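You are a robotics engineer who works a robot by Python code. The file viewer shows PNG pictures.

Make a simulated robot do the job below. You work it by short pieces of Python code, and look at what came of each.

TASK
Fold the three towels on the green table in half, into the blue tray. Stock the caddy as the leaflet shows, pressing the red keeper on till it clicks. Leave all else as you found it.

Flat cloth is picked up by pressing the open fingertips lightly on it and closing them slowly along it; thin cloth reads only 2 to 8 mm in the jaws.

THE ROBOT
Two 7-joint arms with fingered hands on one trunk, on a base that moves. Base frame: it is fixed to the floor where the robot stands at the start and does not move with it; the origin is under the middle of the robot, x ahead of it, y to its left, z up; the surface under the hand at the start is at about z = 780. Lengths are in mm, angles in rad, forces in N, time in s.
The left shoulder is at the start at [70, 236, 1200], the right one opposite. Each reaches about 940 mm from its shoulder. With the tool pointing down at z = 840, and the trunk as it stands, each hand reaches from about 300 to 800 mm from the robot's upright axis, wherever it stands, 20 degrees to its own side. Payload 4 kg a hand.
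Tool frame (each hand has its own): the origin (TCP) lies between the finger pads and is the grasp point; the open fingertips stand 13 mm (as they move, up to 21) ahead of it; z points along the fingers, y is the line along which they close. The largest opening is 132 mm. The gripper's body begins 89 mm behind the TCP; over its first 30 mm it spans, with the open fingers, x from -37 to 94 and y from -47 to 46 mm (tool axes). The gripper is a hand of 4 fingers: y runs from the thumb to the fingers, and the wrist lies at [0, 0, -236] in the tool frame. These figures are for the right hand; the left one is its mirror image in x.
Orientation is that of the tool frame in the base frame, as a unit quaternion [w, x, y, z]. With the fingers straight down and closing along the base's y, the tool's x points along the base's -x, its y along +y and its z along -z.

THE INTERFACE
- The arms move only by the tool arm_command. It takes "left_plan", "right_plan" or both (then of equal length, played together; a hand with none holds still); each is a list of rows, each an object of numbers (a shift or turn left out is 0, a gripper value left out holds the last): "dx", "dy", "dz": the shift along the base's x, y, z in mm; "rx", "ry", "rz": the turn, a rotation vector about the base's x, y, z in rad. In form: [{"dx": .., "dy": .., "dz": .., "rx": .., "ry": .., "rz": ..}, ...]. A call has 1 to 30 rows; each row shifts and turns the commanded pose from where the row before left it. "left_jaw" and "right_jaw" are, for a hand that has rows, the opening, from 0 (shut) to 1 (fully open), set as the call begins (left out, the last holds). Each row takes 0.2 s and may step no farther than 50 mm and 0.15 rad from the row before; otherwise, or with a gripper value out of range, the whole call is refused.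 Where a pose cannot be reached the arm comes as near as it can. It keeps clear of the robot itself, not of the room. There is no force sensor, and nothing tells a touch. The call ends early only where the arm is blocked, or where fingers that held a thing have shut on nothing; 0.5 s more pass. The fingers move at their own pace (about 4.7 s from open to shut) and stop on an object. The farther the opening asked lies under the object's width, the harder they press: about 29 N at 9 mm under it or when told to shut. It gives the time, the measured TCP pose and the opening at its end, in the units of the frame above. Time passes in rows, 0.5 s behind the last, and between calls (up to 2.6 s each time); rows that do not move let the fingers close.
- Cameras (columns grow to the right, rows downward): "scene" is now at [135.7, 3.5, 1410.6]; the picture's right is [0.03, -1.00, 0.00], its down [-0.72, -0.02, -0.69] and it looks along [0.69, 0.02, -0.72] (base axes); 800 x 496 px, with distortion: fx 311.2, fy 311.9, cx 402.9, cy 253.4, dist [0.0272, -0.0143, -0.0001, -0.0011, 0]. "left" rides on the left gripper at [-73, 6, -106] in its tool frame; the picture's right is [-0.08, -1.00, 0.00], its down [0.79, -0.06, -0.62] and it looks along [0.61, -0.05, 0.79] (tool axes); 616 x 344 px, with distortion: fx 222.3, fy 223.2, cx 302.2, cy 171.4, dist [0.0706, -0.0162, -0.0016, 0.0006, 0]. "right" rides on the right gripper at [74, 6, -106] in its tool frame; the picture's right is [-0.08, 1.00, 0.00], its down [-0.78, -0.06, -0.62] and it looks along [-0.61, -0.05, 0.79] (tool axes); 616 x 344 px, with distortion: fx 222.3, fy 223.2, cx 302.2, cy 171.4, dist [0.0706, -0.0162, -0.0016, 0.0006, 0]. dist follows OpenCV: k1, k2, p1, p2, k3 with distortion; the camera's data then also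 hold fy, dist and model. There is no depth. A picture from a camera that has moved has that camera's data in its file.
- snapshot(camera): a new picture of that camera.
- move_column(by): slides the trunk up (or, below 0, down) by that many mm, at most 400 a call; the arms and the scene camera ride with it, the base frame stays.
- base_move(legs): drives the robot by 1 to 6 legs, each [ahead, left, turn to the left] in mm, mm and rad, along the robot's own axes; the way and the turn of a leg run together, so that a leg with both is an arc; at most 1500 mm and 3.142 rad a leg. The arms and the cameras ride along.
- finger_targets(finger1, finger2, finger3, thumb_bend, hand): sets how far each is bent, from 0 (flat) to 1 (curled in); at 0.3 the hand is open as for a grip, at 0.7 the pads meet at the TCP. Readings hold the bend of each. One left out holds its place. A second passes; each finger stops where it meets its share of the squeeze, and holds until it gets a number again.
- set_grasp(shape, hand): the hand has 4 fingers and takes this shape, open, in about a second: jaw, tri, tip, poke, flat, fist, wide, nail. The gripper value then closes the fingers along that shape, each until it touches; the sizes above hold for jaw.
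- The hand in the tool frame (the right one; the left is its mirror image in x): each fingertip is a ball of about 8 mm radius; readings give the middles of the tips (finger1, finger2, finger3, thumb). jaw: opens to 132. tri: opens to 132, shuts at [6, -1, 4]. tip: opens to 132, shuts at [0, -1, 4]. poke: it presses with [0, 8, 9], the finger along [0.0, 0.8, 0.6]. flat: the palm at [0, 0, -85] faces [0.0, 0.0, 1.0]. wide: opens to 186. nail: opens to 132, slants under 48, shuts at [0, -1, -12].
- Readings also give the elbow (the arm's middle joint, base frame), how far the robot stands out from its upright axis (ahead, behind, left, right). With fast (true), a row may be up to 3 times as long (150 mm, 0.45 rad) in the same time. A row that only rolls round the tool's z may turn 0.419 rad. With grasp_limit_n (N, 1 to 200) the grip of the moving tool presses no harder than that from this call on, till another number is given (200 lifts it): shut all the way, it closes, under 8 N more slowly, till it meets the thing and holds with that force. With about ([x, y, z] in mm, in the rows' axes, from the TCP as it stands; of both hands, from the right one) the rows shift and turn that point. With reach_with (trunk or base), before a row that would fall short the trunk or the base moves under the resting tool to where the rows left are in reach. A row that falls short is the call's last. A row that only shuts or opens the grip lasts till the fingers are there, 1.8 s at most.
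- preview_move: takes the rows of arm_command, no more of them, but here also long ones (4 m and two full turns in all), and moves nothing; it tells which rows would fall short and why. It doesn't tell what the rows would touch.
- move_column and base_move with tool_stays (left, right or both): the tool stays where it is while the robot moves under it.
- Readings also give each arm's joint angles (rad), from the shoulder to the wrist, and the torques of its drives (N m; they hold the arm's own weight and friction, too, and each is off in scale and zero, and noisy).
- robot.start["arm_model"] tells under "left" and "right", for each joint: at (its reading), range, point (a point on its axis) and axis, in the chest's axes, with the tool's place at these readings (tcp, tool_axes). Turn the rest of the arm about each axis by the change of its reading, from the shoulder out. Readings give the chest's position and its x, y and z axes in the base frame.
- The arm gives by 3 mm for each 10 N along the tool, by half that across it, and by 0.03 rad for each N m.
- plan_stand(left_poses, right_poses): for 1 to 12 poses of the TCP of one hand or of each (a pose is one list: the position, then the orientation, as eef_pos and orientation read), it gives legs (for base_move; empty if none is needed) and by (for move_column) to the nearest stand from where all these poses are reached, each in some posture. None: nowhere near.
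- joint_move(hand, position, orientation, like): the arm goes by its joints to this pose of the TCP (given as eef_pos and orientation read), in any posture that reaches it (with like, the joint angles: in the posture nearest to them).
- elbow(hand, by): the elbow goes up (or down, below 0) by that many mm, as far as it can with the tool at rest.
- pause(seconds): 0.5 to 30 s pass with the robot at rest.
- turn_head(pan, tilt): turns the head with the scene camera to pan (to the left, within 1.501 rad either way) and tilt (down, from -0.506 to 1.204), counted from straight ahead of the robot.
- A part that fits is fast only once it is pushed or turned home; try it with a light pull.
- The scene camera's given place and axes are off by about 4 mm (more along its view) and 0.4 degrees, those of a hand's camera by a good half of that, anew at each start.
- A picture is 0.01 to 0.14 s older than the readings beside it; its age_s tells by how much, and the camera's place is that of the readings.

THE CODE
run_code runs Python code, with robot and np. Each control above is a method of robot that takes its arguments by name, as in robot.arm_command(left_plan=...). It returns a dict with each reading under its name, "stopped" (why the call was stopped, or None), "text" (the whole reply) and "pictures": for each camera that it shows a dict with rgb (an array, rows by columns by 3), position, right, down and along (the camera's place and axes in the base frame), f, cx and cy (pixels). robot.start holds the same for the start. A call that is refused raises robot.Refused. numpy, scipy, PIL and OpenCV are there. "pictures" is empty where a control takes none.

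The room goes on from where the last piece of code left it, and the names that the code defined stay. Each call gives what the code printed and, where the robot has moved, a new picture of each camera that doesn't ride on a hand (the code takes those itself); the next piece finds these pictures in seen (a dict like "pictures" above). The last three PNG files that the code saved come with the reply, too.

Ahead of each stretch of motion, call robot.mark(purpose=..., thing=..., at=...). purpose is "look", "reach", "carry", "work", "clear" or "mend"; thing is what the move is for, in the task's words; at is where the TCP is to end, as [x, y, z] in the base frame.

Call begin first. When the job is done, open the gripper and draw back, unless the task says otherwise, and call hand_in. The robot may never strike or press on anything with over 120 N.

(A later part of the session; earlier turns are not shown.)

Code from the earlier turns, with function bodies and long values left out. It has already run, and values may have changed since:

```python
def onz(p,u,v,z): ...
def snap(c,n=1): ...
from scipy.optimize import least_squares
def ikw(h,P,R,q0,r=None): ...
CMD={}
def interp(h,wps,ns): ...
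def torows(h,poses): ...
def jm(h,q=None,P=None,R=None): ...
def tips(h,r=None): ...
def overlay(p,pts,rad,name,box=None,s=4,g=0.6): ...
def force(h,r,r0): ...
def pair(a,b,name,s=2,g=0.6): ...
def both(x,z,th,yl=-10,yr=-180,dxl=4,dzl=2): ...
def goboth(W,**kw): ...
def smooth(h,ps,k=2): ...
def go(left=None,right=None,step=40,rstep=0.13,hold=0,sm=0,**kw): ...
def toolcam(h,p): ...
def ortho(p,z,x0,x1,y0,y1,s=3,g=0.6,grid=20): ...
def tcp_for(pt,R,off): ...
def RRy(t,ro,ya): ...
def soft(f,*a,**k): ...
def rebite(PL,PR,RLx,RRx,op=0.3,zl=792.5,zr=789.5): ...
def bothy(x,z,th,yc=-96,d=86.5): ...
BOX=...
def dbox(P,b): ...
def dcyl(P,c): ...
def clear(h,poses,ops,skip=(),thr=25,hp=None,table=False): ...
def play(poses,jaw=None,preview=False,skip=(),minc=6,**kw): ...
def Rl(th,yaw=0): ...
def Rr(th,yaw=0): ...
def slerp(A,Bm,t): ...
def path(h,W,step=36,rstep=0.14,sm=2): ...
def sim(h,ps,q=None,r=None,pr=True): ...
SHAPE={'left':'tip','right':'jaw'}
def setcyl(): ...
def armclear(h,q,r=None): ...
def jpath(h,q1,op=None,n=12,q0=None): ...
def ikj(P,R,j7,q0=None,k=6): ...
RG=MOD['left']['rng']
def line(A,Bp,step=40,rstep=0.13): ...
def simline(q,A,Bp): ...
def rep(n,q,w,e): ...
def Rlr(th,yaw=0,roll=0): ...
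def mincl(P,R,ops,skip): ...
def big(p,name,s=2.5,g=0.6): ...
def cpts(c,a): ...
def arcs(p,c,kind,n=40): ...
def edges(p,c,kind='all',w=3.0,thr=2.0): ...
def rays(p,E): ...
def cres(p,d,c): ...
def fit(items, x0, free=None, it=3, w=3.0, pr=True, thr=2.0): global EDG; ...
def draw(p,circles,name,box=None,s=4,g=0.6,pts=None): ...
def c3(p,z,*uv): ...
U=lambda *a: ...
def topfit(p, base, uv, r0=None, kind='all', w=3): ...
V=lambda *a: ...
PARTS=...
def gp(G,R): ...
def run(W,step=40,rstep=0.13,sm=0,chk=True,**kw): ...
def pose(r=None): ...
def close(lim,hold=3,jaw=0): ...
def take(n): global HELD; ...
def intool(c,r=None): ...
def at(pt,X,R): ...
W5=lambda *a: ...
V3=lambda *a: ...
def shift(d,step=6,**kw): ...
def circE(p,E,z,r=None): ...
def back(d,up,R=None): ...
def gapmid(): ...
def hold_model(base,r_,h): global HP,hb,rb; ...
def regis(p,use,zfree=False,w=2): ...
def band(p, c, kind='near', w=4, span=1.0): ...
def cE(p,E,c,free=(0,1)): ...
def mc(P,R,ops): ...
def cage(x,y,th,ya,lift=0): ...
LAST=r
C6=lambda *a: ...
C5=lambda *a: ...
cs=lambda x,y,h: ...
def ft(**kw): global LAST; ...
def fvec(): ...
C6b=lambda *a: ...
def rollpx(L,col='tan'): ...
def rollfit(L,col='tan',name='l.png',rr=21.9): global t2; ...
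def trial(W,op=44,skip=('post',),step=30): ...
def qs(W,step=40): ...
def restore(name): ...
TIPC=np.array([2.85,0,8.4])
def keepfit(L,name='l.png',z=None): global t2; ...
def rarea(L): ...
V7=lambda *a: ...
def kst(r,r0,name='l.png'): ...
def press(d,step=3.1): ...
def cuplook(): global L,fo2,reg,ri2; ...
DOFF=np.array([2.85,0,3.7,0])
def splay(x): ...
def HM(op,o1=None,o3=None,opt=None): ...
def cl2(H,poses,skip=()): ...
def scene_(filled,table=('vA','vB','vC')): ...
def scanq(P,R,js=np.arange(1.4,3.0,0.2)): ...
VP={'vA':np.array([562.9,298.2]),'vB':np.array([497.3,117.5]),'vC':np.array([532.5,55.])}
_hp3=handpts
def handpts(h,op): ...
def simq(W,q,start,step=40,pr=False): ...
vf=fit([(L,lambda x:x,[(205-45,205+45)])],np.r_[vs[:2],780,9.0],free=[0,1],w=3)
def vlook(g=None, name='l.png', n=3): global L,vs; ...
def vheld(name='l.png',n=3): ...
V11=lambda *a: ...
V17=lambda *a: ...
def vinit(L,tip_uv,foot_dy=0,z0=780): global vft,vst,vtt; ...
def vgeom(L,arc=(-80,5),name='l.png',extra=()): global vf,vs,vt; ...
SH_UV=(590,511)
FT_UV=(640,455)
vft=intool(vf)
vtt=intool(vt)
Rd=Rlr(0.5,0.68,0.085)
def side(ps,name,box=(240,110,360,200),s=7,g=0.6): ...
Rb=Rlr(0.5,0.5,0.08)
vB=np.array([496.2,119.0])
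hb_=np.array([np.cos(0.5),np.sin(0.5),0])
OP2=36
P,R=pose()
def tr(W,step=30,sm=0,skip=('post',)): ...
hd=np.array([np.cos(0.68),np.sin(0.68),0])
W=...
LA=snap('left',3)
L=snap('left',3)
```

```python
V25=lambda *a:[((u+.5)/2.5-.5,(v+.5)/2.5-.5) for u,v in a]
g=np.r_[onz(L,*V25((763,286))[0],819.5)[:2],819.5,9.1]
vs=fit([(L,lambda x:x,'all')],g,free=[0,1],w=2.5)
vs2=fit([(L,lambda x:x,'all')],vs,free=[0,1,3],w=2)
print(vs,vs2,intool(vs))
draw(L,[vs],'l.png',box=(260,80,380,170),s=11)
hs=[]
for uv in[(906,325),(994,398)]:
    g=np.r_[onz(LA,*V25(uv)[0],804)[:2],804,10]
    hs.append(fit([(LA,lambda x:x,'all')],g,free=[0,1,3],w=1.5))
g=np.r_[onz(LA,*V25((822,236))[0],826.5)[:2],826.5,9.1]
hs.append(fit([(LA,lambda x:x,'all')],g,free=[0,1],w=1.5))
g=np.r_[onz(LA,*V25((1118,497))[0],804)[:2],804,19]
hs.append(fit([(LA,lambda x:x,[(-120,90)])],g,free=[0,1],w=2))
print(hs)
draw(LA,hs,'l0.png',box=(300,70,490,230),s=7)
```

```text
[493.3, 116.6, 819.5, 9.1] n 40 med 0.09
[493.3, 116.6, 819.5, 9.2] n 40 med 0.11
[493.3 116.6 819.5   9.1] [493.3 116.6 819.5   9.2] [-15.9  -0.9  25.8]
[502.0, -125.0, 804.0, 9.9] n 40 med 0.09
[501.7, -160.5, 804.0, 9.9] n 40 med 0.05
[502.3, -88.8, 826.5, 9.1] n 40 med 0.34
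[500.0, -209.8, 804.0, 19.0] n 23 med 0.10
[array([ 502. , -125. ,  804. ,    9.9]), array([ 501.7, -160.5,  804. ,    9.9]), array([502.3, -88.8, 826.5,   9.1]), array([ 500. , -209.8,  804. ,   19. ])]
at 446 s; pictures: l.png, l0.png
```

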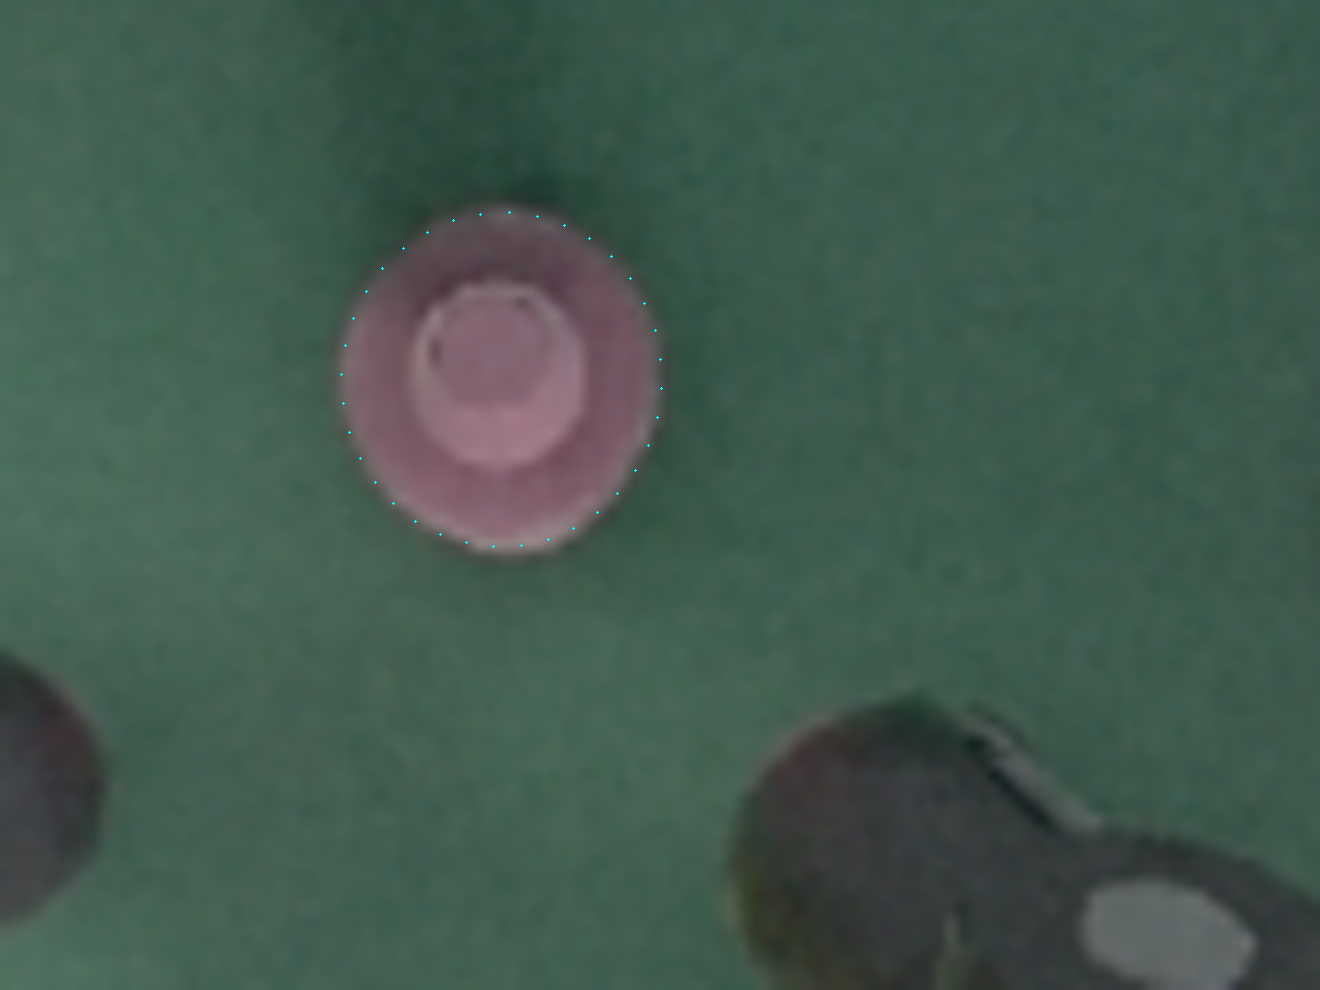

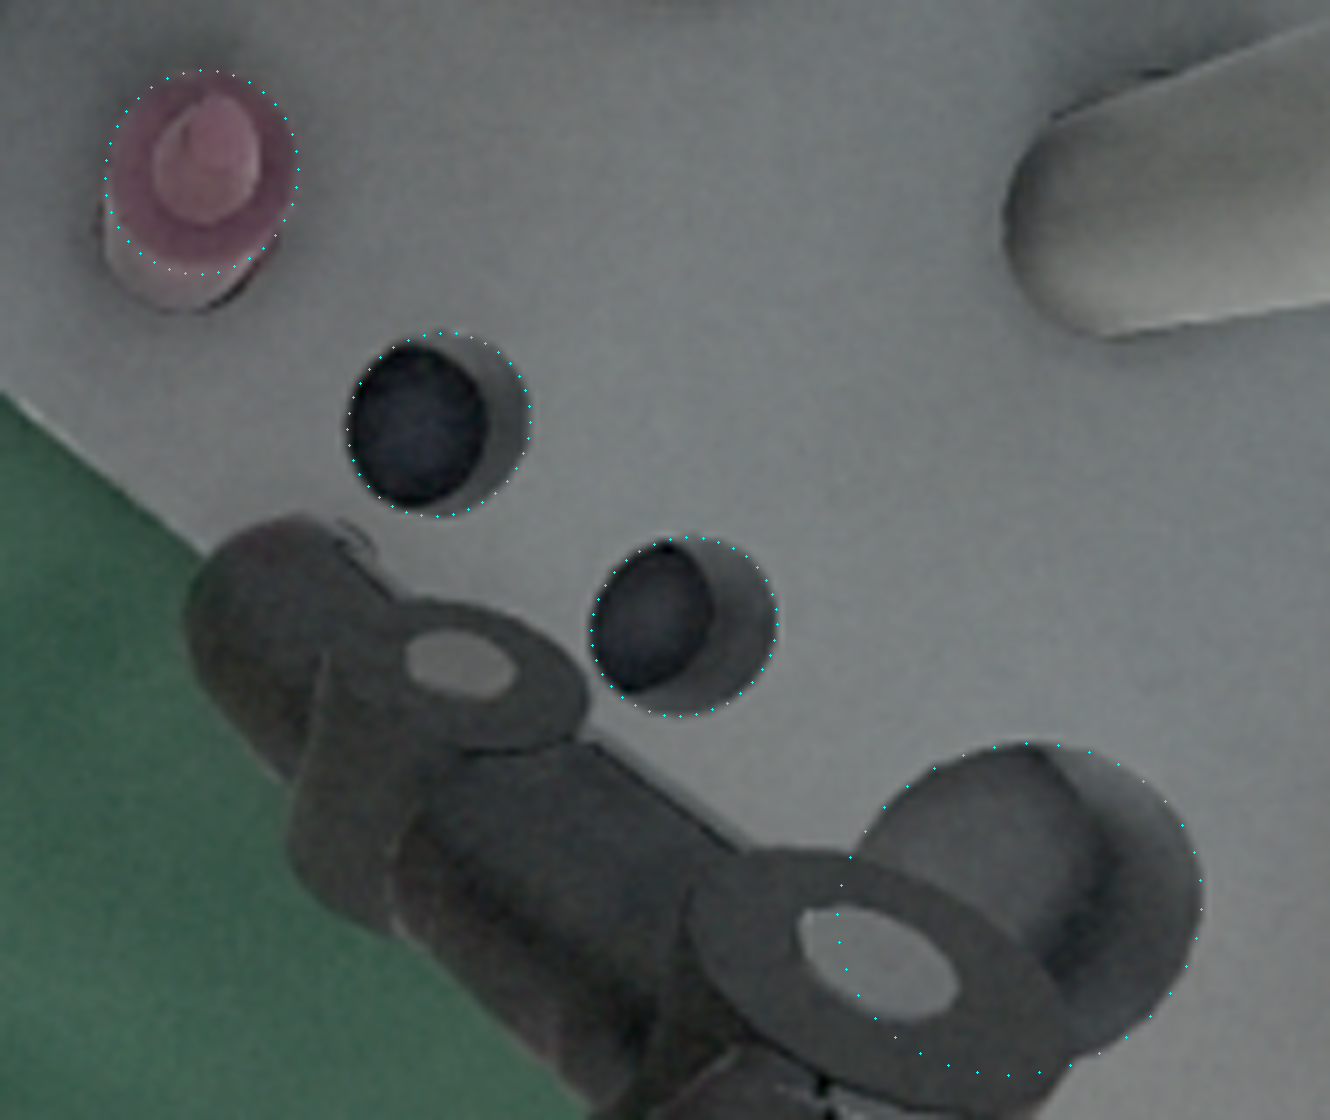

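```python
g=np.r_[onz(L,*V25((368,122))[0],821)[:2],821,18.3]
jt=fit([(L,lambda x:x,[(10,230)])],g,free=[0,1],w=3)
g=onz(L,*V25((1090,296))[0],835);print('vC tip',g, 'foot',onz(L,*V25((995,310))[0],780))
PARTS['vB']=(493.3,116.6,9.1,56);PARTS['jar']=(jt[0],jt[1],18.4,41);PARTS['vC']=(g[0],g[1],9.1,56);setcyl()
GP=TIPC+np.array([0,2.0,0])
W=[at(GP,np.r_[vs[:2],816]-hb_*12,Rb),at(GP,np.r_[vs[:2],811.3],Rb)]
tr(W,step=10)
r=run(W,step=10,skip=('post',),minc=2)
vlook(np.r_[vs[:2],819.5,9.1])
```

```text
[472.6, 214.5, 821.0, 18.3] n 24 med 0.09
vC tip [527.7  54.9 835. ] foot [527.9  53.9 780. ]
{} {'vB': (6.6, 6), 'vBn': (11.7, 6), 'vC': (14.7, 6), 'vCn': (15.1, 6), 'jar': (17.0, 6)} mg 0.40 [-0.0, 0.41, -0.18, 1.71, 1.0, -1.46, 1.75] 4
  clearance left {'vB': (6.6, 11, [3.0, 26.0, 9.0]), 'vBn': (11.7, 11, [3.0, 26.0, 9.0]), 'vC': (14.7, 11, [3.0, -40.0, -22.0])}
t 447.6 [493.3, 113.4, 819.6] err [ 0.1 -0.1 -0.3] [-0.004, -0.001, 0.001] open 117.4 q [-0.01, 0.41, -0.18, 1.73, 1.0, -1.47, 1.75] chest 1331.6
[494.0, 117.2, 819.5, 9.1] n 40 med 0.13
axis at tip height, in tool [-0.7  2.3  0.6] px [297.4 153.5]
at 448 s; pictures: scene, l.png
```

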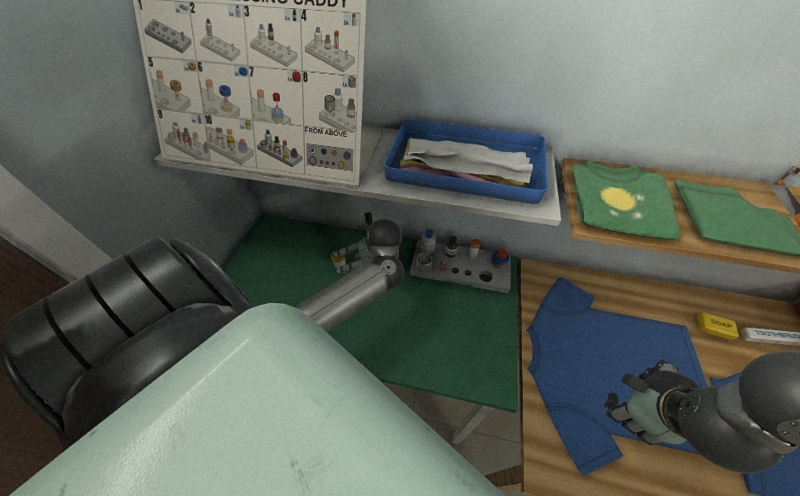

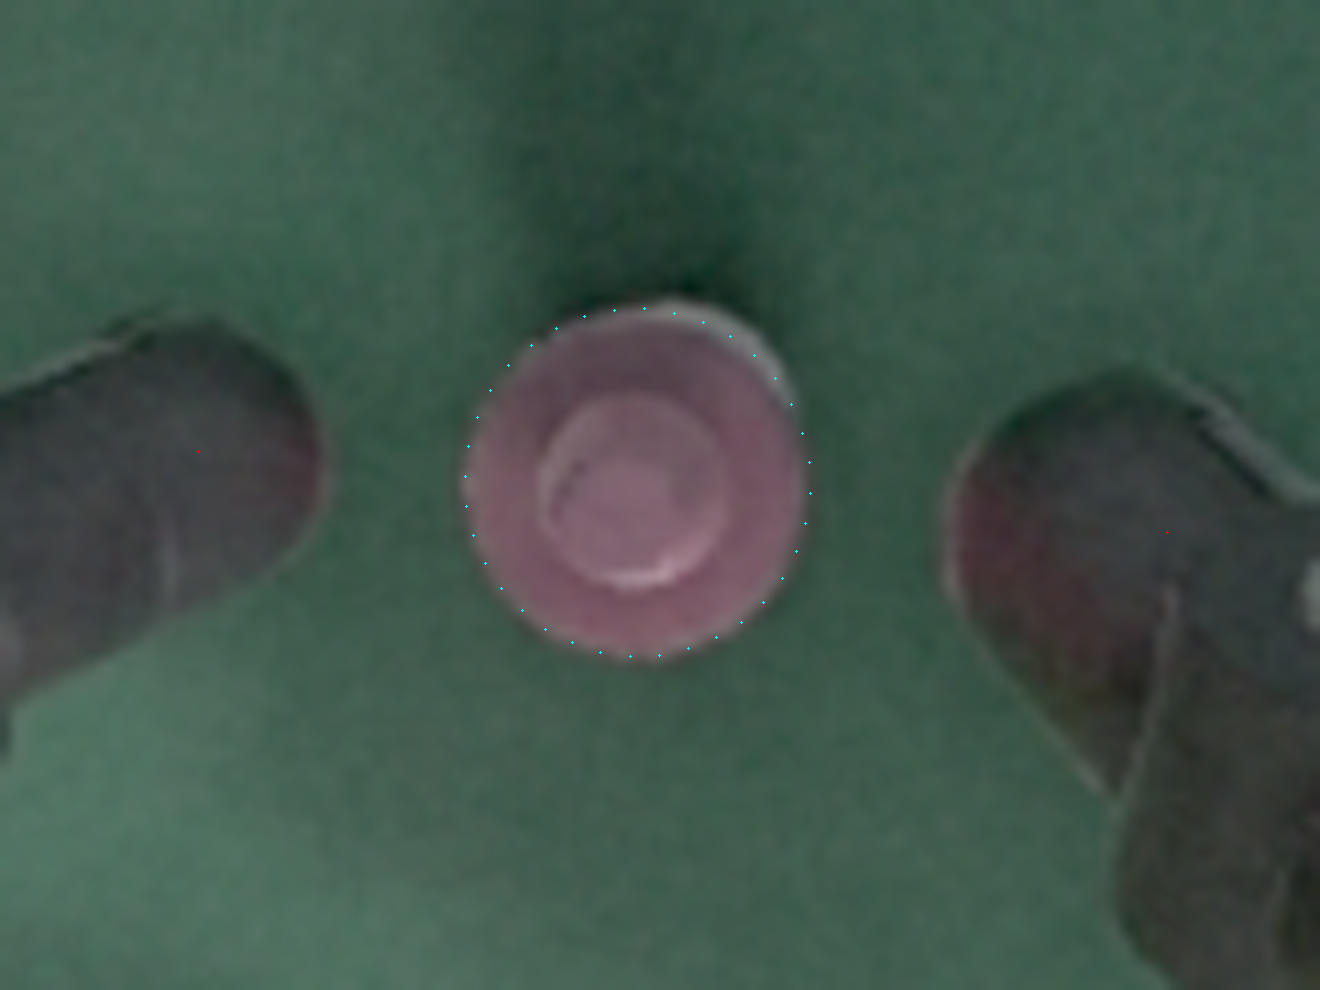

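```python
Lb=L
r=ft(finger2=0.71,thumb_bend=0.71)
r=robot.pause(seconds=1.0);LAST=r;print(r['left_bend'],r['left_fingertips'])
L=snap('left',3);side([Lb,L],'l.png')
```

```text
t 448.8 open 110.0 [0.0, 0.62, 0.0, 0.66] [[-23.5, 103.9, -13.2], [0.1, 20.9, 6.2], [22.7, 104.4, -13.4], [0.2, -17.8, 5.1]] None
[0.0, 0.62, 0.0, 0.69] [[-23.5, 103.9, -13.2], [0.8, 19.6, 6.8], [22.7, 104.4, -13.4], [0.6, -10.4, 3.3]]
at 450 s; pictures: scene, l.png
```

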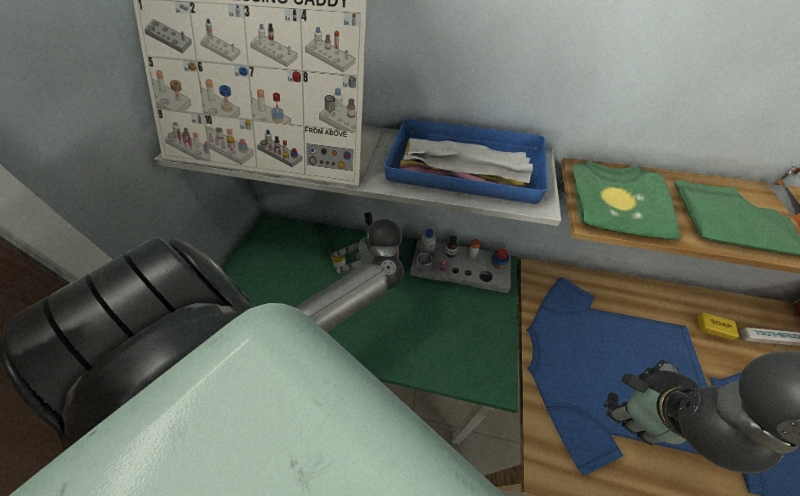

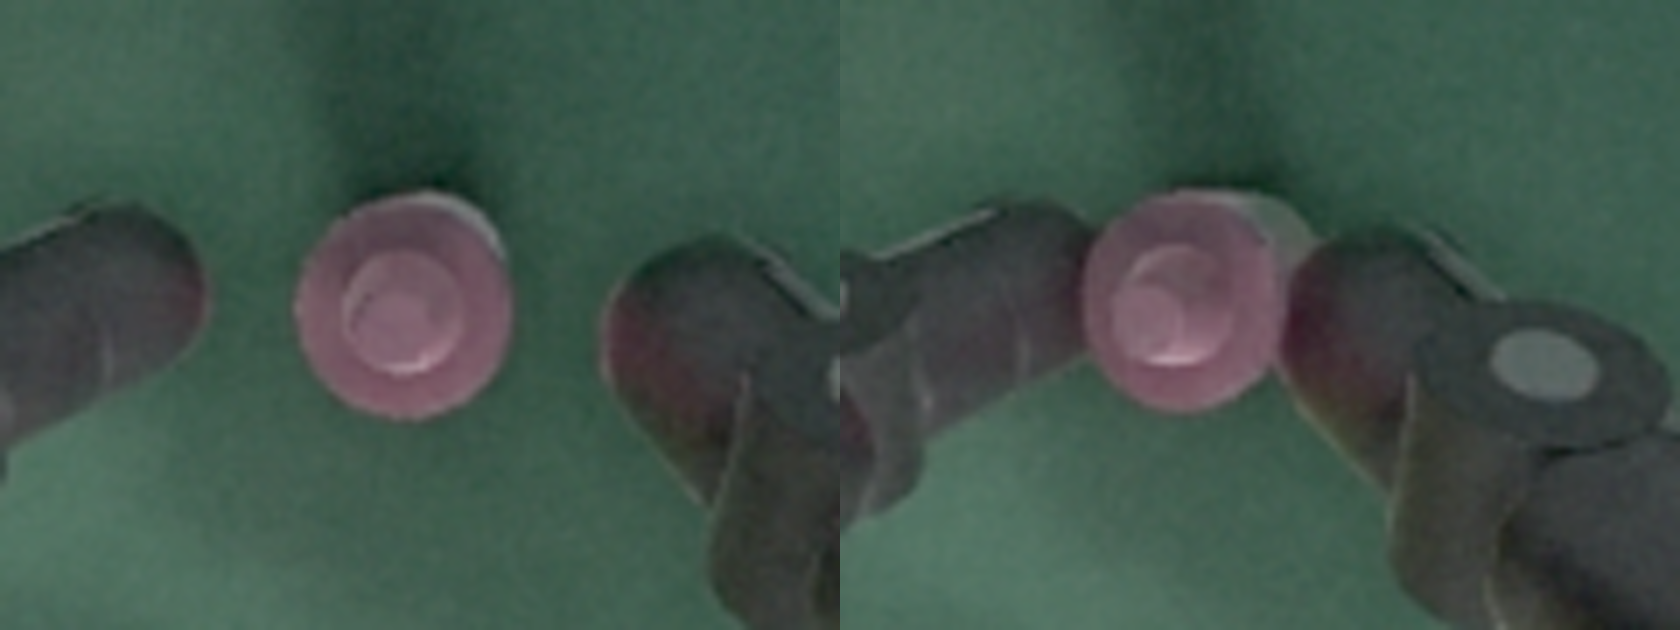

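```python
take('vB')
robot.mark(purpose='carry',thing='second pink vial to the caddy',at=[505,-130,850])
Lg=L
r=run([(CMD['left'][0]+np.array([-5,-3,12.]),None)],step=5,skip=('post',),minc=2)
print(r['left_bend'],r['left_fingertips'])
L=snap('left',3)
print(SH_UV,FT_UV)
draw(L,[],'l.png',box=(240,110,360,200),s=11)
```

```text
t 450.8 [488.6, 111.0, 831.1] err [ 0.4  0.5 -0.8] [-0.004, -0.003, 0.003] open 101.4 q [-0.01, 0.48, -0.24, 1.77, 1.05, -1.52, 1.78] chest 1331.5
[0.0, 0.62, 0.0, 0.69] [[-23.5, 103.9, -13.2], [0.2, 21.4, 7.3], [22.7, 104.4, -13.4], [0.5, -10.1, 3.1]]
(590, 511) (640, 455)
at 451 s; pictures: scene, l.png
```

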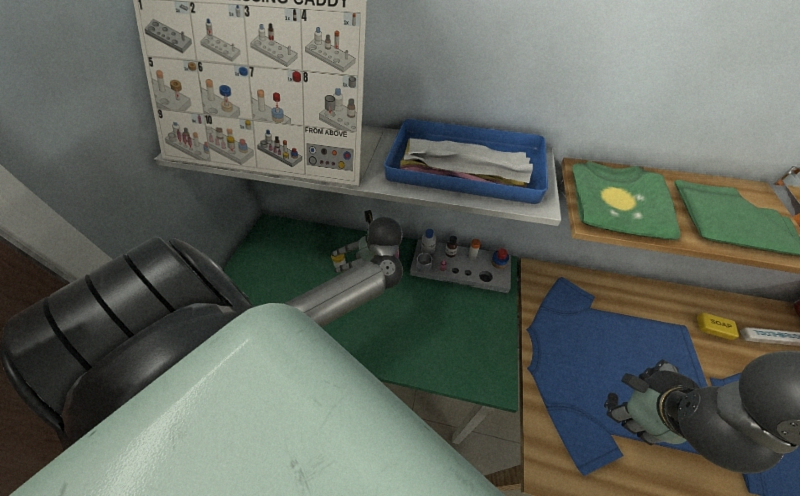

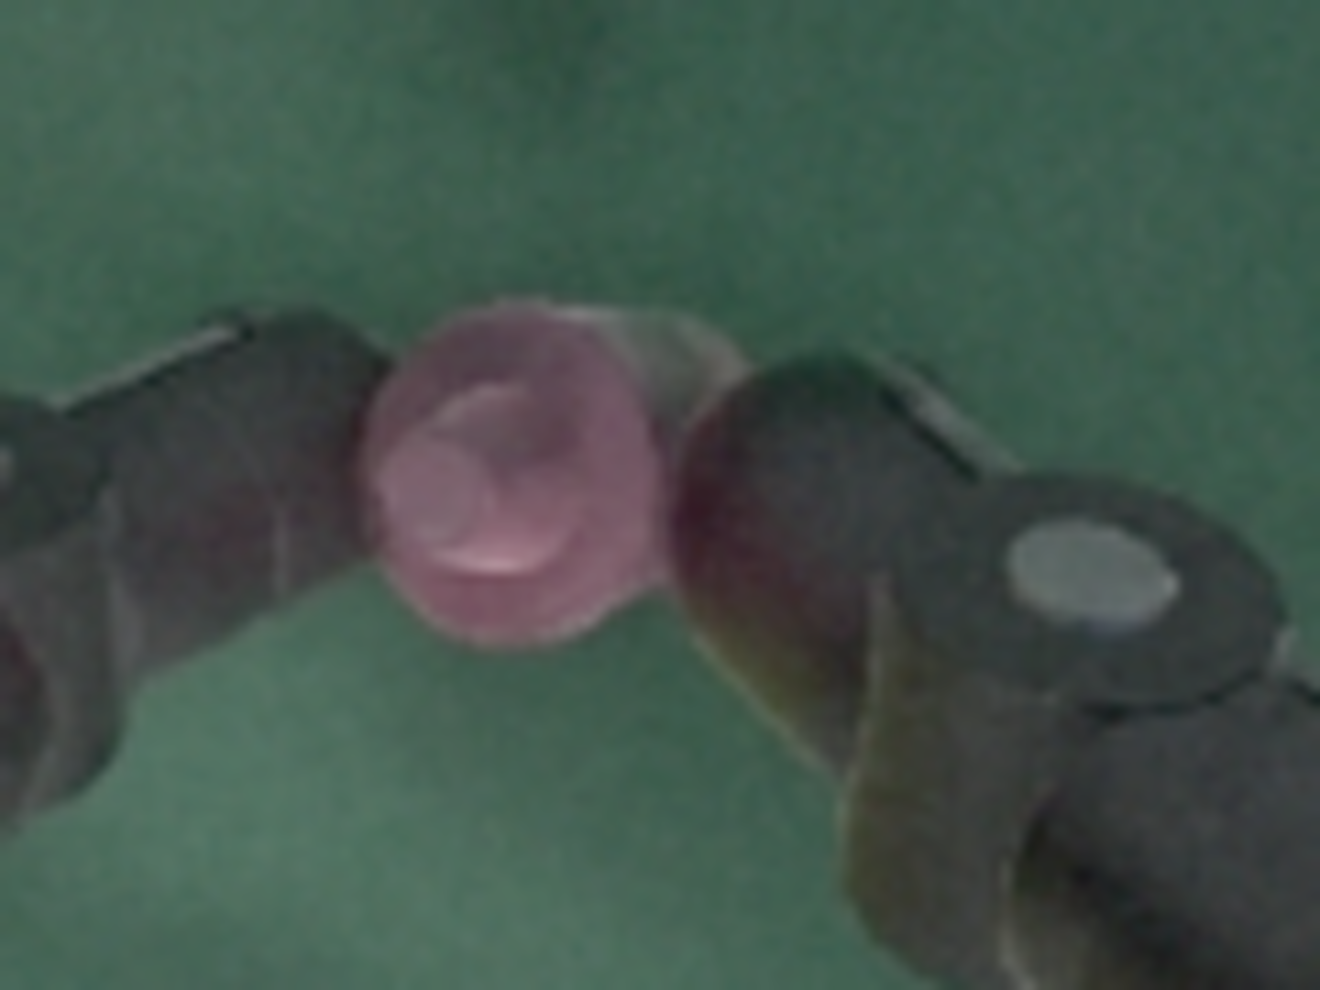

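```python
SH_UV=(515,475);FT_UV=(643,445)
vinit(L,(437,487),z0=792.3)
vgeom(L,arc=(-55,0))
print(vft,vtt)
```

```text
foot [488.  116.1 792.3] sh [486.6 119.8 832.3] r 8.90 tip [485.4 121.9 847.3] lean fwd 0.024 left 0.114 foot by top [489.7 114. ] sh in tool [-2.4  8.8  0.7]
[17.3  1.6 35. ] [ -9.9  12.2 -12. ]
at 451 s; pictures: l.png
```

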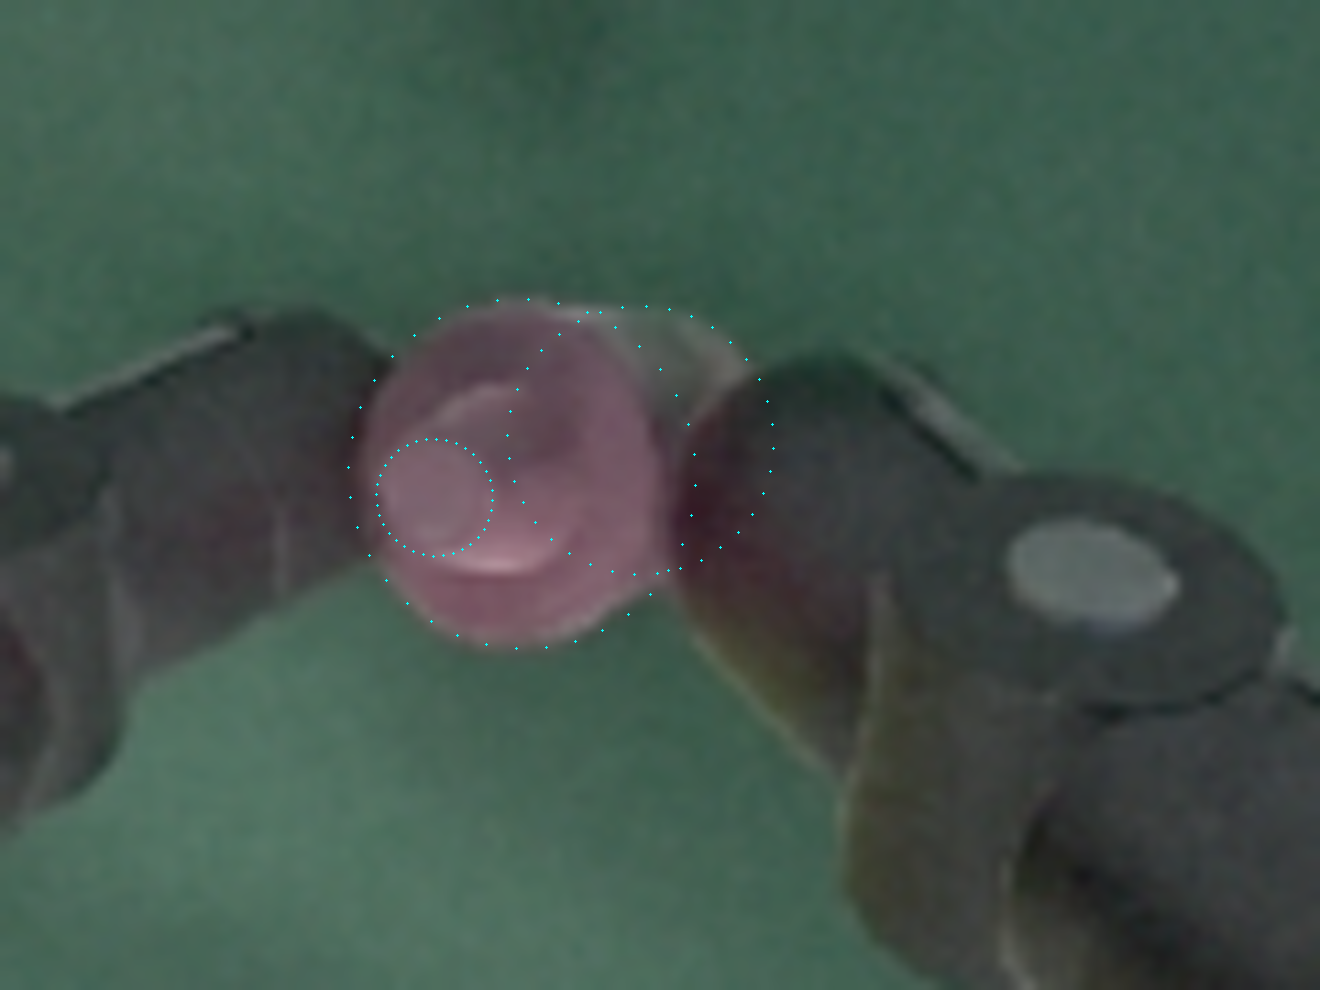

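```python
P,R=pose()
vft=intool(vf);vtt=intool(vt);vst=intool(vs)
HP=[np.r_[vft+(vtt-vft)*t,9.1 if t<0.75 else 4] for t in(0.17,0.3,0.45,0.6,0.72,0.9)]
def HMnow():
    # hand model with the tips where they are read
    H=HM(16,'s','s');f=np.array(LAST['left_fingertips'])
    return H
H=HM(16,'s','s');print(H[9:18].round(0).tolist(),H[27:36].round(0).tolist(),LAST['left_fingertips'],DOFF)
```

```text
[[3.0, 16.0, 9.0, 8.0], [3.0, 22.0, 2.0, 8.0], [3.0, 28.0, -4.0, 9.0], [3.0, 34.0, -11.0, 10.0], [3.0, 38.0, -21.0, 10.0], [3.0, 41.0, -31.0, 10.0], [3.0, 45.0, -42.0, 11.0], [3.0, 40.0, -56.0, 12.0], [3.0, 35.0, -71.0, 12.0]] [[3.0, -18.0, 8.0, 10.0], [3.0, -20.0, 1.0, 10.0], [3.0, -23.0, -5.0, 10.0], [3.0, -25.0, -12.0, 10.0], [3.0, -31.0, -21.0, 10.0], [3.0, -37.0, -30.0, 11.0], [3.0, -43.0, -40.0, 12.0], [3.0, -39.0, -55.0, 12.0], [3.0, -35.0, -69.0, 13.0]] [[-23.5, 103.9, -13.2], [0.2, 21.4, 7.3], [22.7, 104.4, -13.4], [0.5, -10.1, 3.1]] [2.9 0.  3.7 0. ]
at 451 s; pictures: none, as the robot has not moved
```

```python
def HMv(o2,ot):
    H=HM(o2,'s','s',opt=ot);return H
H=HMv(27,2);print(H[9].round(1),H[27].round(1))
Hop=HMv(36,26)
H2=np.array([502.1,-125.0]);H3=np.array([501.8,-160.6])
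def upR(yaw,res=0.0):
    # hand attitude that holds the vial upright (res: lean left that is left over)
    a=(vtt-vft)/np.linalg.norm(vtt-vft)
    def F(x):
        v=Rlr(x[0],0,x[1])@a;return [v[0],v[1]-res]
    x=least_squares(F,[0.5,0.1]).x
    return Rlr(x[0],yaw,x[1]),x
qg=np.array([0.6,0.38,-0.9,1.35,0.86,-1.8,2.5])
def survey(Hh,yaws,ress=(0,0.035),zf=788.5):
    for res in ress:
        for yaw in yaws:
            R_,x=upR(yaw,res);ps=[at(vft,np.r_[Hh,z],R_) for z in(zf,800,810)]
            q,e=ikw('left',*ps[0],qg);q2,e2=ikw('left',*ps[2],q)
            c=clear('left',ps,[0],('post',),thr=14,hp=H);c2=clear('left',ps[:1],[0],('post',),thr=14,hp=Hop)
            print('res',res,'yaw',yaw,x.round(3),{k:v[0] for k,v in c.items()},'open',{k:v[0] for k,v in c2.items()},armclear('left',q2),q2.round(2).tolist(),round(e2,1))
np.set_printoptions(precision=3)
survey(H2,(0.55,0.62,0.7,0.78))
np.set_printoptions(precision=1)
```

```text
[ 2.8 21.3  8.9  8. ] [  2.8 -11.    7.7  10. ]
res 0 yaw 0.55 [0.51  0.191] {'caddy': 1.4, 'v1': 8.8, 'v1n': 13.9, 'br4': 13.8} open {'caddy': -1.0, 'v1': 6.5, 'v1n': 11.6} {'shelf': 24, 'shelf2': 43, 'br3': 24, 'br4': 10} [0.63, 0.29, -0.94, 1.28, 0.78, -1.83, 2.44] 0.0
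res 0 yaw 0.62 [0.51  0.191] {'caddy': 1.4, 'v1': 9.9, 'br4': 10.5} open {'caddy': -1.0, 'v1': 7.6, 'v1n': 12.7} {'shelf': 24, 'shelf2': 39, 'br3': 18, 'br4': 6} [0.65, 0.27, -0.94, 1.23, 0.8, -1.85, 2.48] 0.0
res 0 yaw 0.7 [0.51  0.191] {'caddy': 1.4, 'v1': 10.8, 'br4': 8.3} open {'caddy': -1.0, 'v1': 8.9, 'v1n': 14.0} {'shelf': 24, 'shelf2': 34, 'br2': 36, 'br3': 11, 'br4': 4} [0.67, 0.25, -0.94, 1.17, 0.81, -1.87, 2.52] 0.0
res 0 yaw 0.78 [0.51  0.191] {'caddy': 1.4, 'v1': 11.8, 'br3': 8.2, 'br4': 7.8} open {'caddy': -1.0, 'v1': 10.3} {'shelf': 24, 'shelf2': 31, 'br2': 28, 'br3': 4, 'br4': 4} [0.69, 0.23, -0.93, 1.11, 0.82, -1.89, 2.56] 0.0
res 0.035 yaw 0.55 [0.51  0.156] {'caddy': 2.0, 'v1': 8.2, 'v1n': 13.3} open {'caddy': 0.0, 'v1': 5.9, 'v1n': 11.0} {'shelf': 22, 'br3': 29, 'br4': 12} [0.61, 0.31, -0.93, 1.31, 0.8, -1.81, 2.44] 0.0
res 0.035 yaw 0.62 [0.51  0.156] {'caddy': 2.0, 'v1': 9.2, 'br4': 11.8} open {'caddy': 0.0, 'v1': 7.1, 'v1n': 12.2} {'shelf': 22, 'shelf2': 44, 'br3': 22, 'br4': 8} [0.63, 0.29, -0.94, 1.27, 0.81, -1.84, 2.48] 0.0
res 0.035 yaw 0.7 [0.51  0.156] {'caddy': 2.0, 'v1': 10.2, 'br4': 8.2} open {'caddy': 0.0, 'v1': 8.5, 'v1n': 13.6} {'shelf': 22, 'shelf2': 39, 'br2': 42, 'br3': 14, 'br4': 4} [0.65, 0.27, -0.94, 1.21, 0.83, -1.86, 2.53] 0.0
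res 0.035 yaw 0.78 [0.51  0.156] {'caddy': 2.0, 'v1': 11.3, 'br3': 11.3, 'br4': 6.4} open {'caddy': 0.0, 'v1': 10.0} {'shelf': 22, 'shelf2': 35, 'br2': 33, 'br3': 7, 'br4': 2} [0.67, 0.25, -0.94, 1.16, 0.84, -1.88, 2.57] 0.0
at 451 s; pictures: none, as the robot has not moved
```

```python
_H=H.copy()
def handpts(h,op):
    if h=='left' and SHAPE[h]=='two':
        H=HCUR;return np.vstack([H,HP]) if len(HP) else H
    return _hp3(h,op)
HCUR=H
Rd,x=upR(0.52,0.015);print(x.round(3).tolist())
hd=np.array([np.cos(0.52),np.sin(0.52),0])
Rm=Rlr(0.505,0.5,0.13)
W=[at(vft,[468,95,797],Rb),at(vft,[452,50,801],Rm),at(vft,[450,-40,808],Rd),at(vft,[455,-120,811],Rd),at(vft,np.r_[H2,811]-hd*27,Rd)]
tr(W,step=24,sm=1)
```

```text
[0.51, 0.176]
{'shelf': 22, 'br4': 24} {'caddy': (6.3, 57)} mg 0.08 [0.63, 0.31, -1.03, 1.35, 0.85, -1.87, 2.45] 15
at 451 s; pictures: none, as the robot has not moved
```

```python
W=[at(vft,[470,95,797],Rb),at(vft,[456,50,802],Rm),at(vft,[456,-40,809],Rd),at(vft,[464,-115,811],Rd),at(vft,np.r_[H2,811]-hd*25,Rd)]
tr(W,step=24,sm=1)
r=run(W,step=24,sm=1,skip=('post',),minc=4)
print(r['left_bend'],r['left_fingertips'])
LH=L=snap('left',4)
h2=fit([(L,lambda x:x,'all')],np.r_[H2,804,10],free=[0,1],w=2)
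vgeom(L,arc=(-55,0),extra=[h2])
big(L,'l0.png',2.5)
```

```text
{'shelf': 22, 'br4': 23} {'caddy': (6.3, 55), 'cup': (15.6, 29), 'v1': (17.6, 42)} mg 0.10 [0.63, 0.31, -1.03, 1.34, 0.85, -1.86, 2.44] 15
  arm {'shelf': 22, 'br4': 23} mg 0.10 [0.63, 0.31, -1.03, 1.34, 0.85, -1.86, 2.44]
  clearance left {'caddy': (6.3, 43, [13.0, 4.0, 27.0])}
t 454.2 [483.4, -146.9, 849.0] err [ 0.7 -0.8 -0.1] [-0.001, -0.002, 0.001] open 101.4 q [0.62, 0.32, -1.03, 1.37, 0.84, -1.87, 2.46] chest 1331.3
[0.0, 0.62, 0.0, 0.69] [[-23.5, 103.9, -13.2], [0.2, 21.4, 7.3], [22.7, 104.4, -13.4], [0.1, -9.5, 3.2]]
[502.8, -124.2, 804.0, 10.0] n 38 med 0.13
foot [ 481.5 -138.3  810.9] sh [ 481.4 -138.2  851.1] r 8.72 tip [ 480.4 -137.3  866.2] lean fwd -0.001 left 0.027 foot by top [ 484.  -140.7] sh in tool [-2.5  8.8  0.8]
at 454 s; pictures: scene, l.png, l0.png
```

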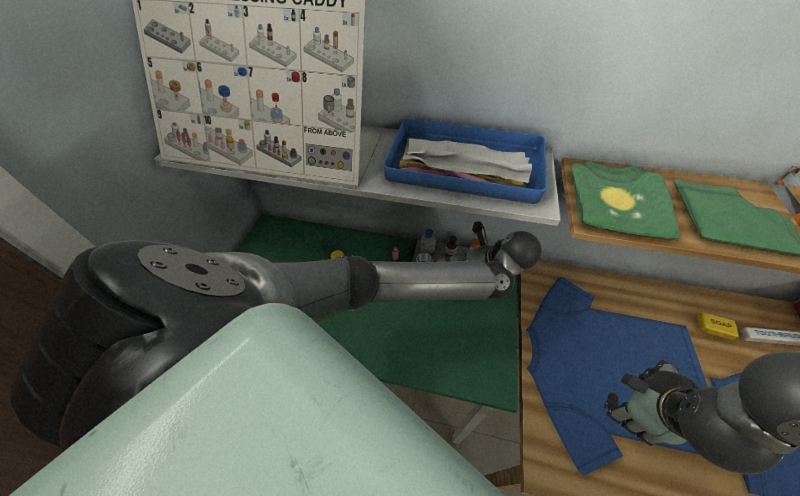

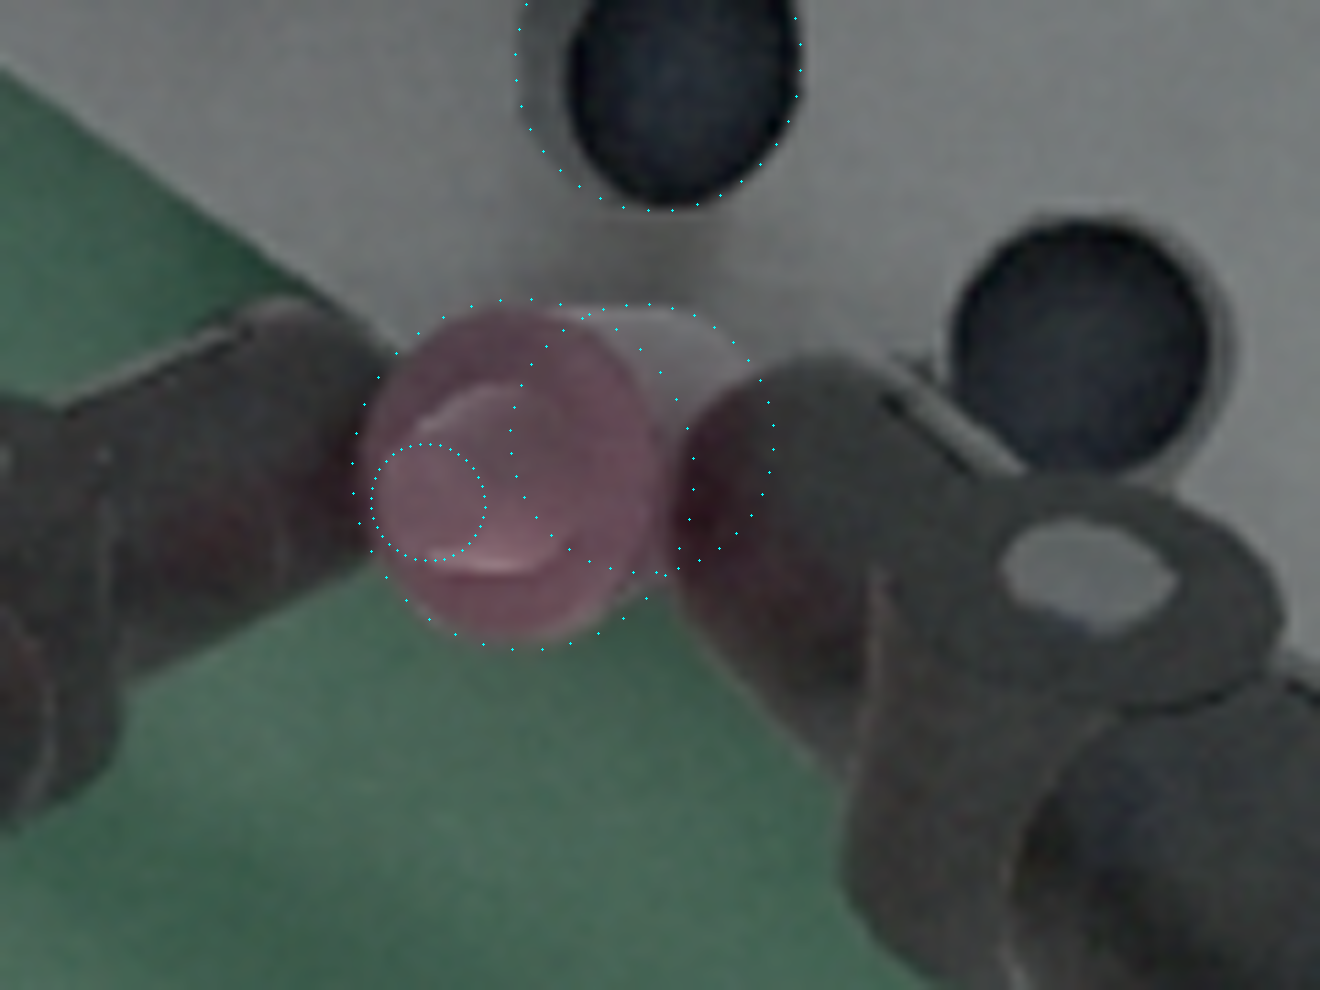

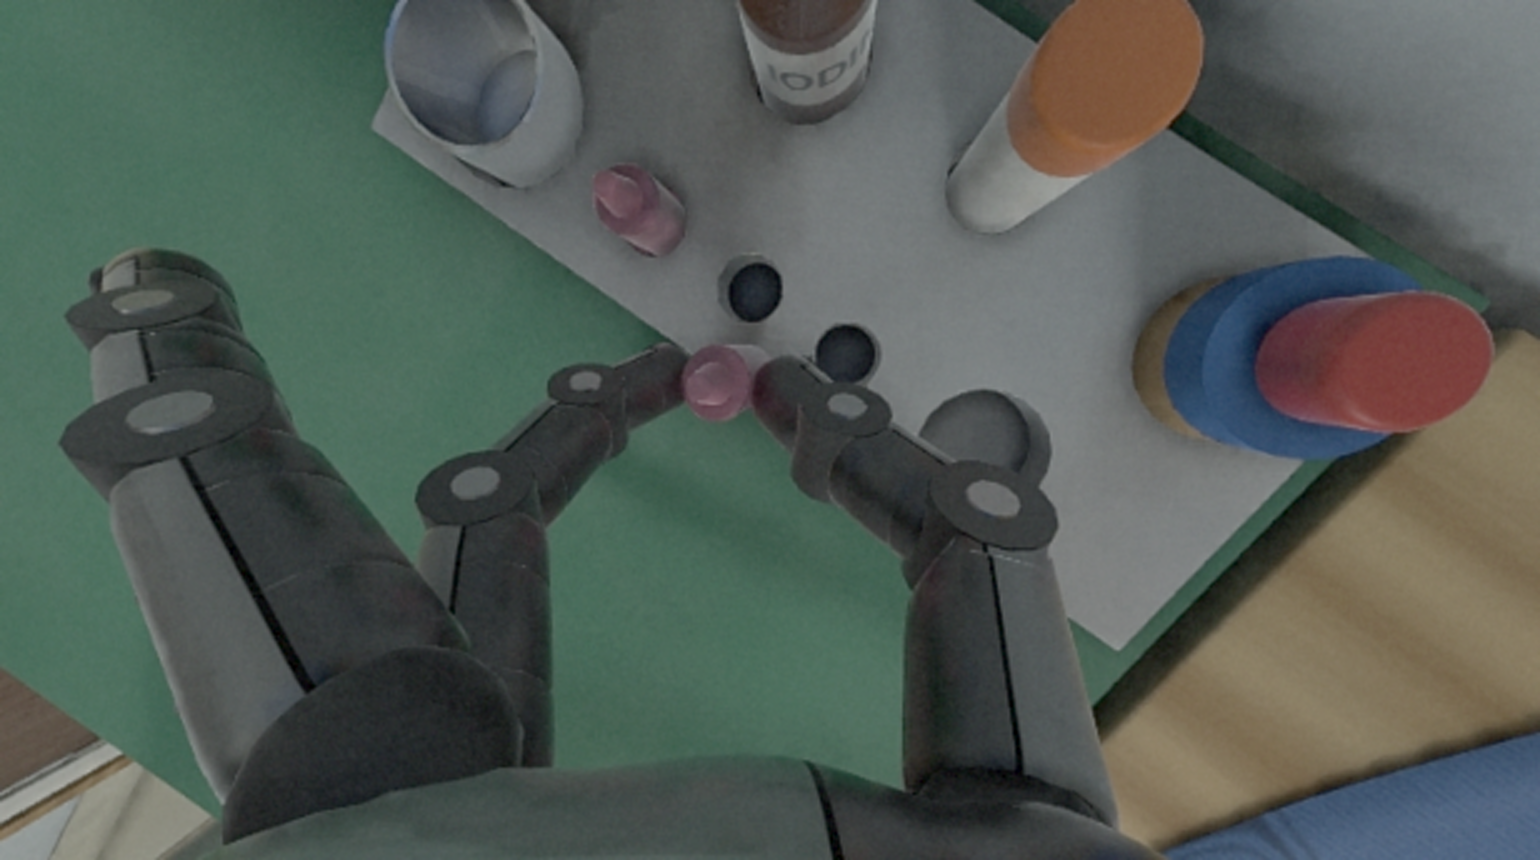

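```python
vft=intool(vf);H2=h2[:2].copy()
h3=fit([(L,lambda x:x,[(-110,130)])],np.r_[H3,804,10],free=[0,1],w=2)
r=run([at(vft,np.r_[H2,809],Rd)],step=9,skip=('post','caddy'),minc=4)
L=snap('left',4)
vgeom(L,arc=(-55,0),extra=[h2])
```

```text
[501.6, -160.3, 804.0, 10.0] n 26 med 0.28
  arm {'shelf': 23, 'br4': 13} mg 0.16 [0.61, 0.31, -0.94, 1.31, 0.82, -1.81, 2.4]
  clearance left {'v1': (12.1, 8, [3.0, 21.0, 9.0]), 'v1n': (12.7, 8, [3.0, 21.0, 9.0])}
t 455.1 [505.2, -133.4, 846.4] err [ 0.4 -0.6 -0.7] [-0.003, -0.001, 0.0] open 101.4 q [0.61, 0.32, -0.95, 1.32, 0.83, -1.82, 2.4] chest 1331.3
foot [ 503.3 -124.7  808.3] sh [ 503.6 -124.6  848.5] r 8.49 tip [ 502.3 -123.9  863.6] lean fwd -0.001 left 0.023 foot by top [ 507.2 -126.5] sh in tool [-2.9  8.6  1. ]
at 455 s; pictures: scene, l.png
```

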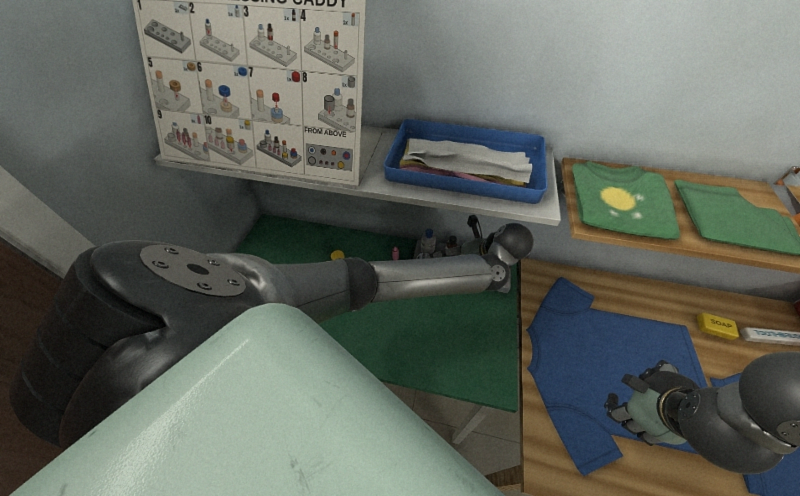

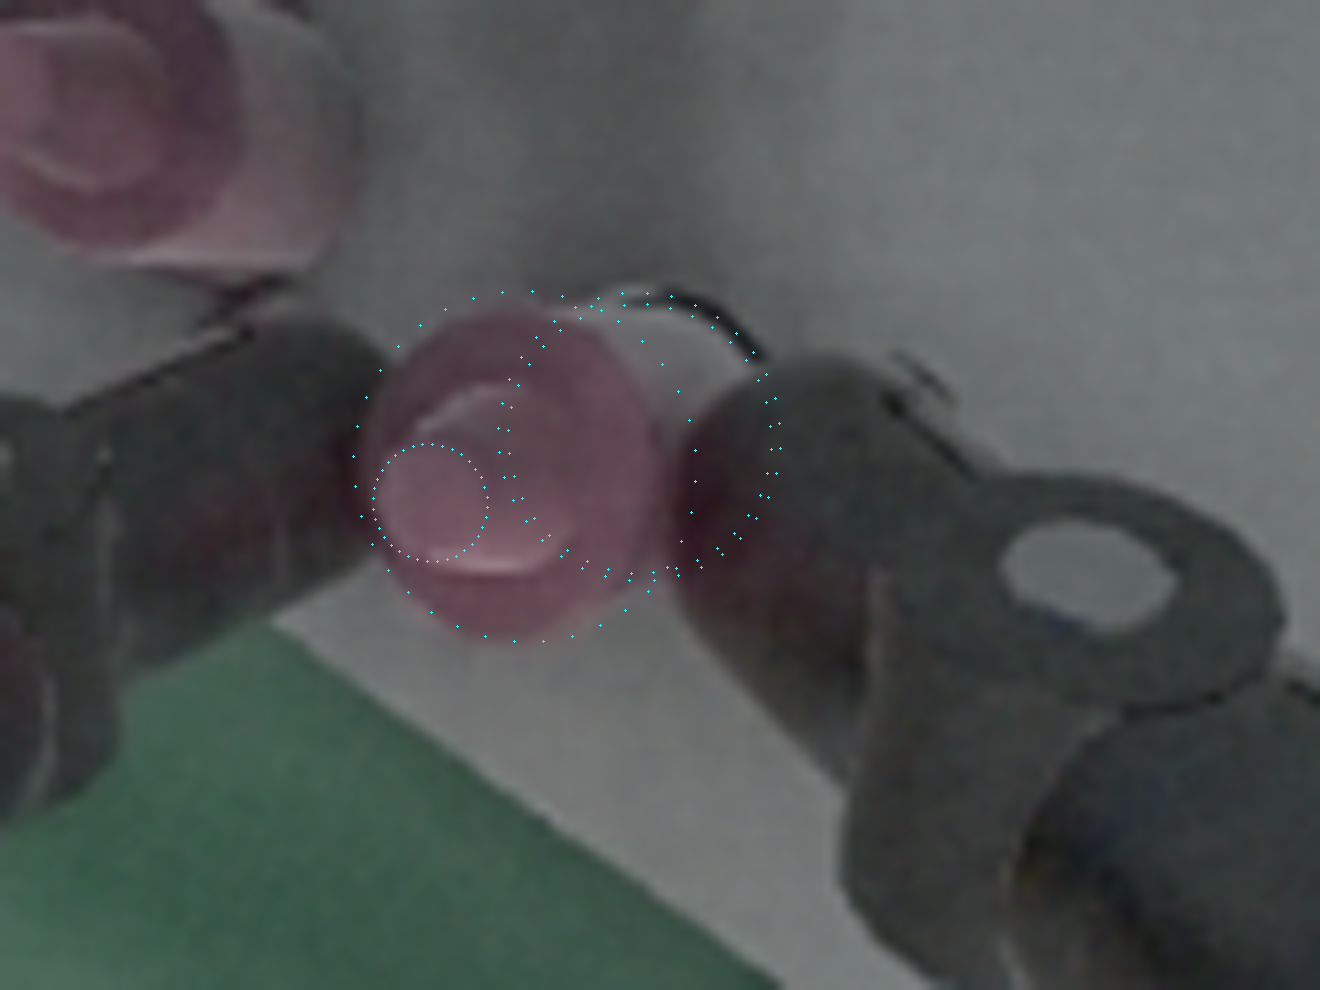

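```python
r0=LAST
robot.mark(purpose='carry',thing='second pink vial into the caddy',at=[505,-133,829])
r=run([at(vft,[503.0,-124.3,797],Rd)],step=3,skip=('post','caddy'),minc=3)
print(force('left',r,r0),r['left_bend'],r['left_fingertips'])
L=snap('left',3);vgeom(L,arc=(-55,0),extra=[h2])
```

```text
arm {'br4': 15} mg 0.20 [0.59, 0.29, -0.93, 1.27, 0.82, -1.77, 2.39]
  clearance left {'v1': (7.6, 14, [3.0, 21.0, 9.0]), 'v1n': (12.2, 5, [3.0, 27.0, 2.0])}
t 456.4 [505.0, -133.7, 835.2] err [ 0.  -0.7  0.1] [-0.003, -0.003, 0.0] open 101.4 q [0.6, 0.3, -0.94, 1.29, 0.83, -1.78, 2.4] chest 1331.3
[0.6 0.4 0.6] [0.0, 0.62, 0.0, 0.69] [[-23.5, 103.9, -13.2], [0.2, 21.4, 7.3], [22.7, 104.4, -13.4], [0.1, -9.5, 3.2]]
foot [ 503.  -124.9  797.1] sh [ 503.5 -125.4  837.3] r 8.70 tip [ 502.1 -124.3  852.4] lean fwd -0.004 left 0.020 foot by top [ 507.4 -128.1] sh in tool [-2.8  8.2  0.8]
at 456 s; pictures: scene, l.png
```

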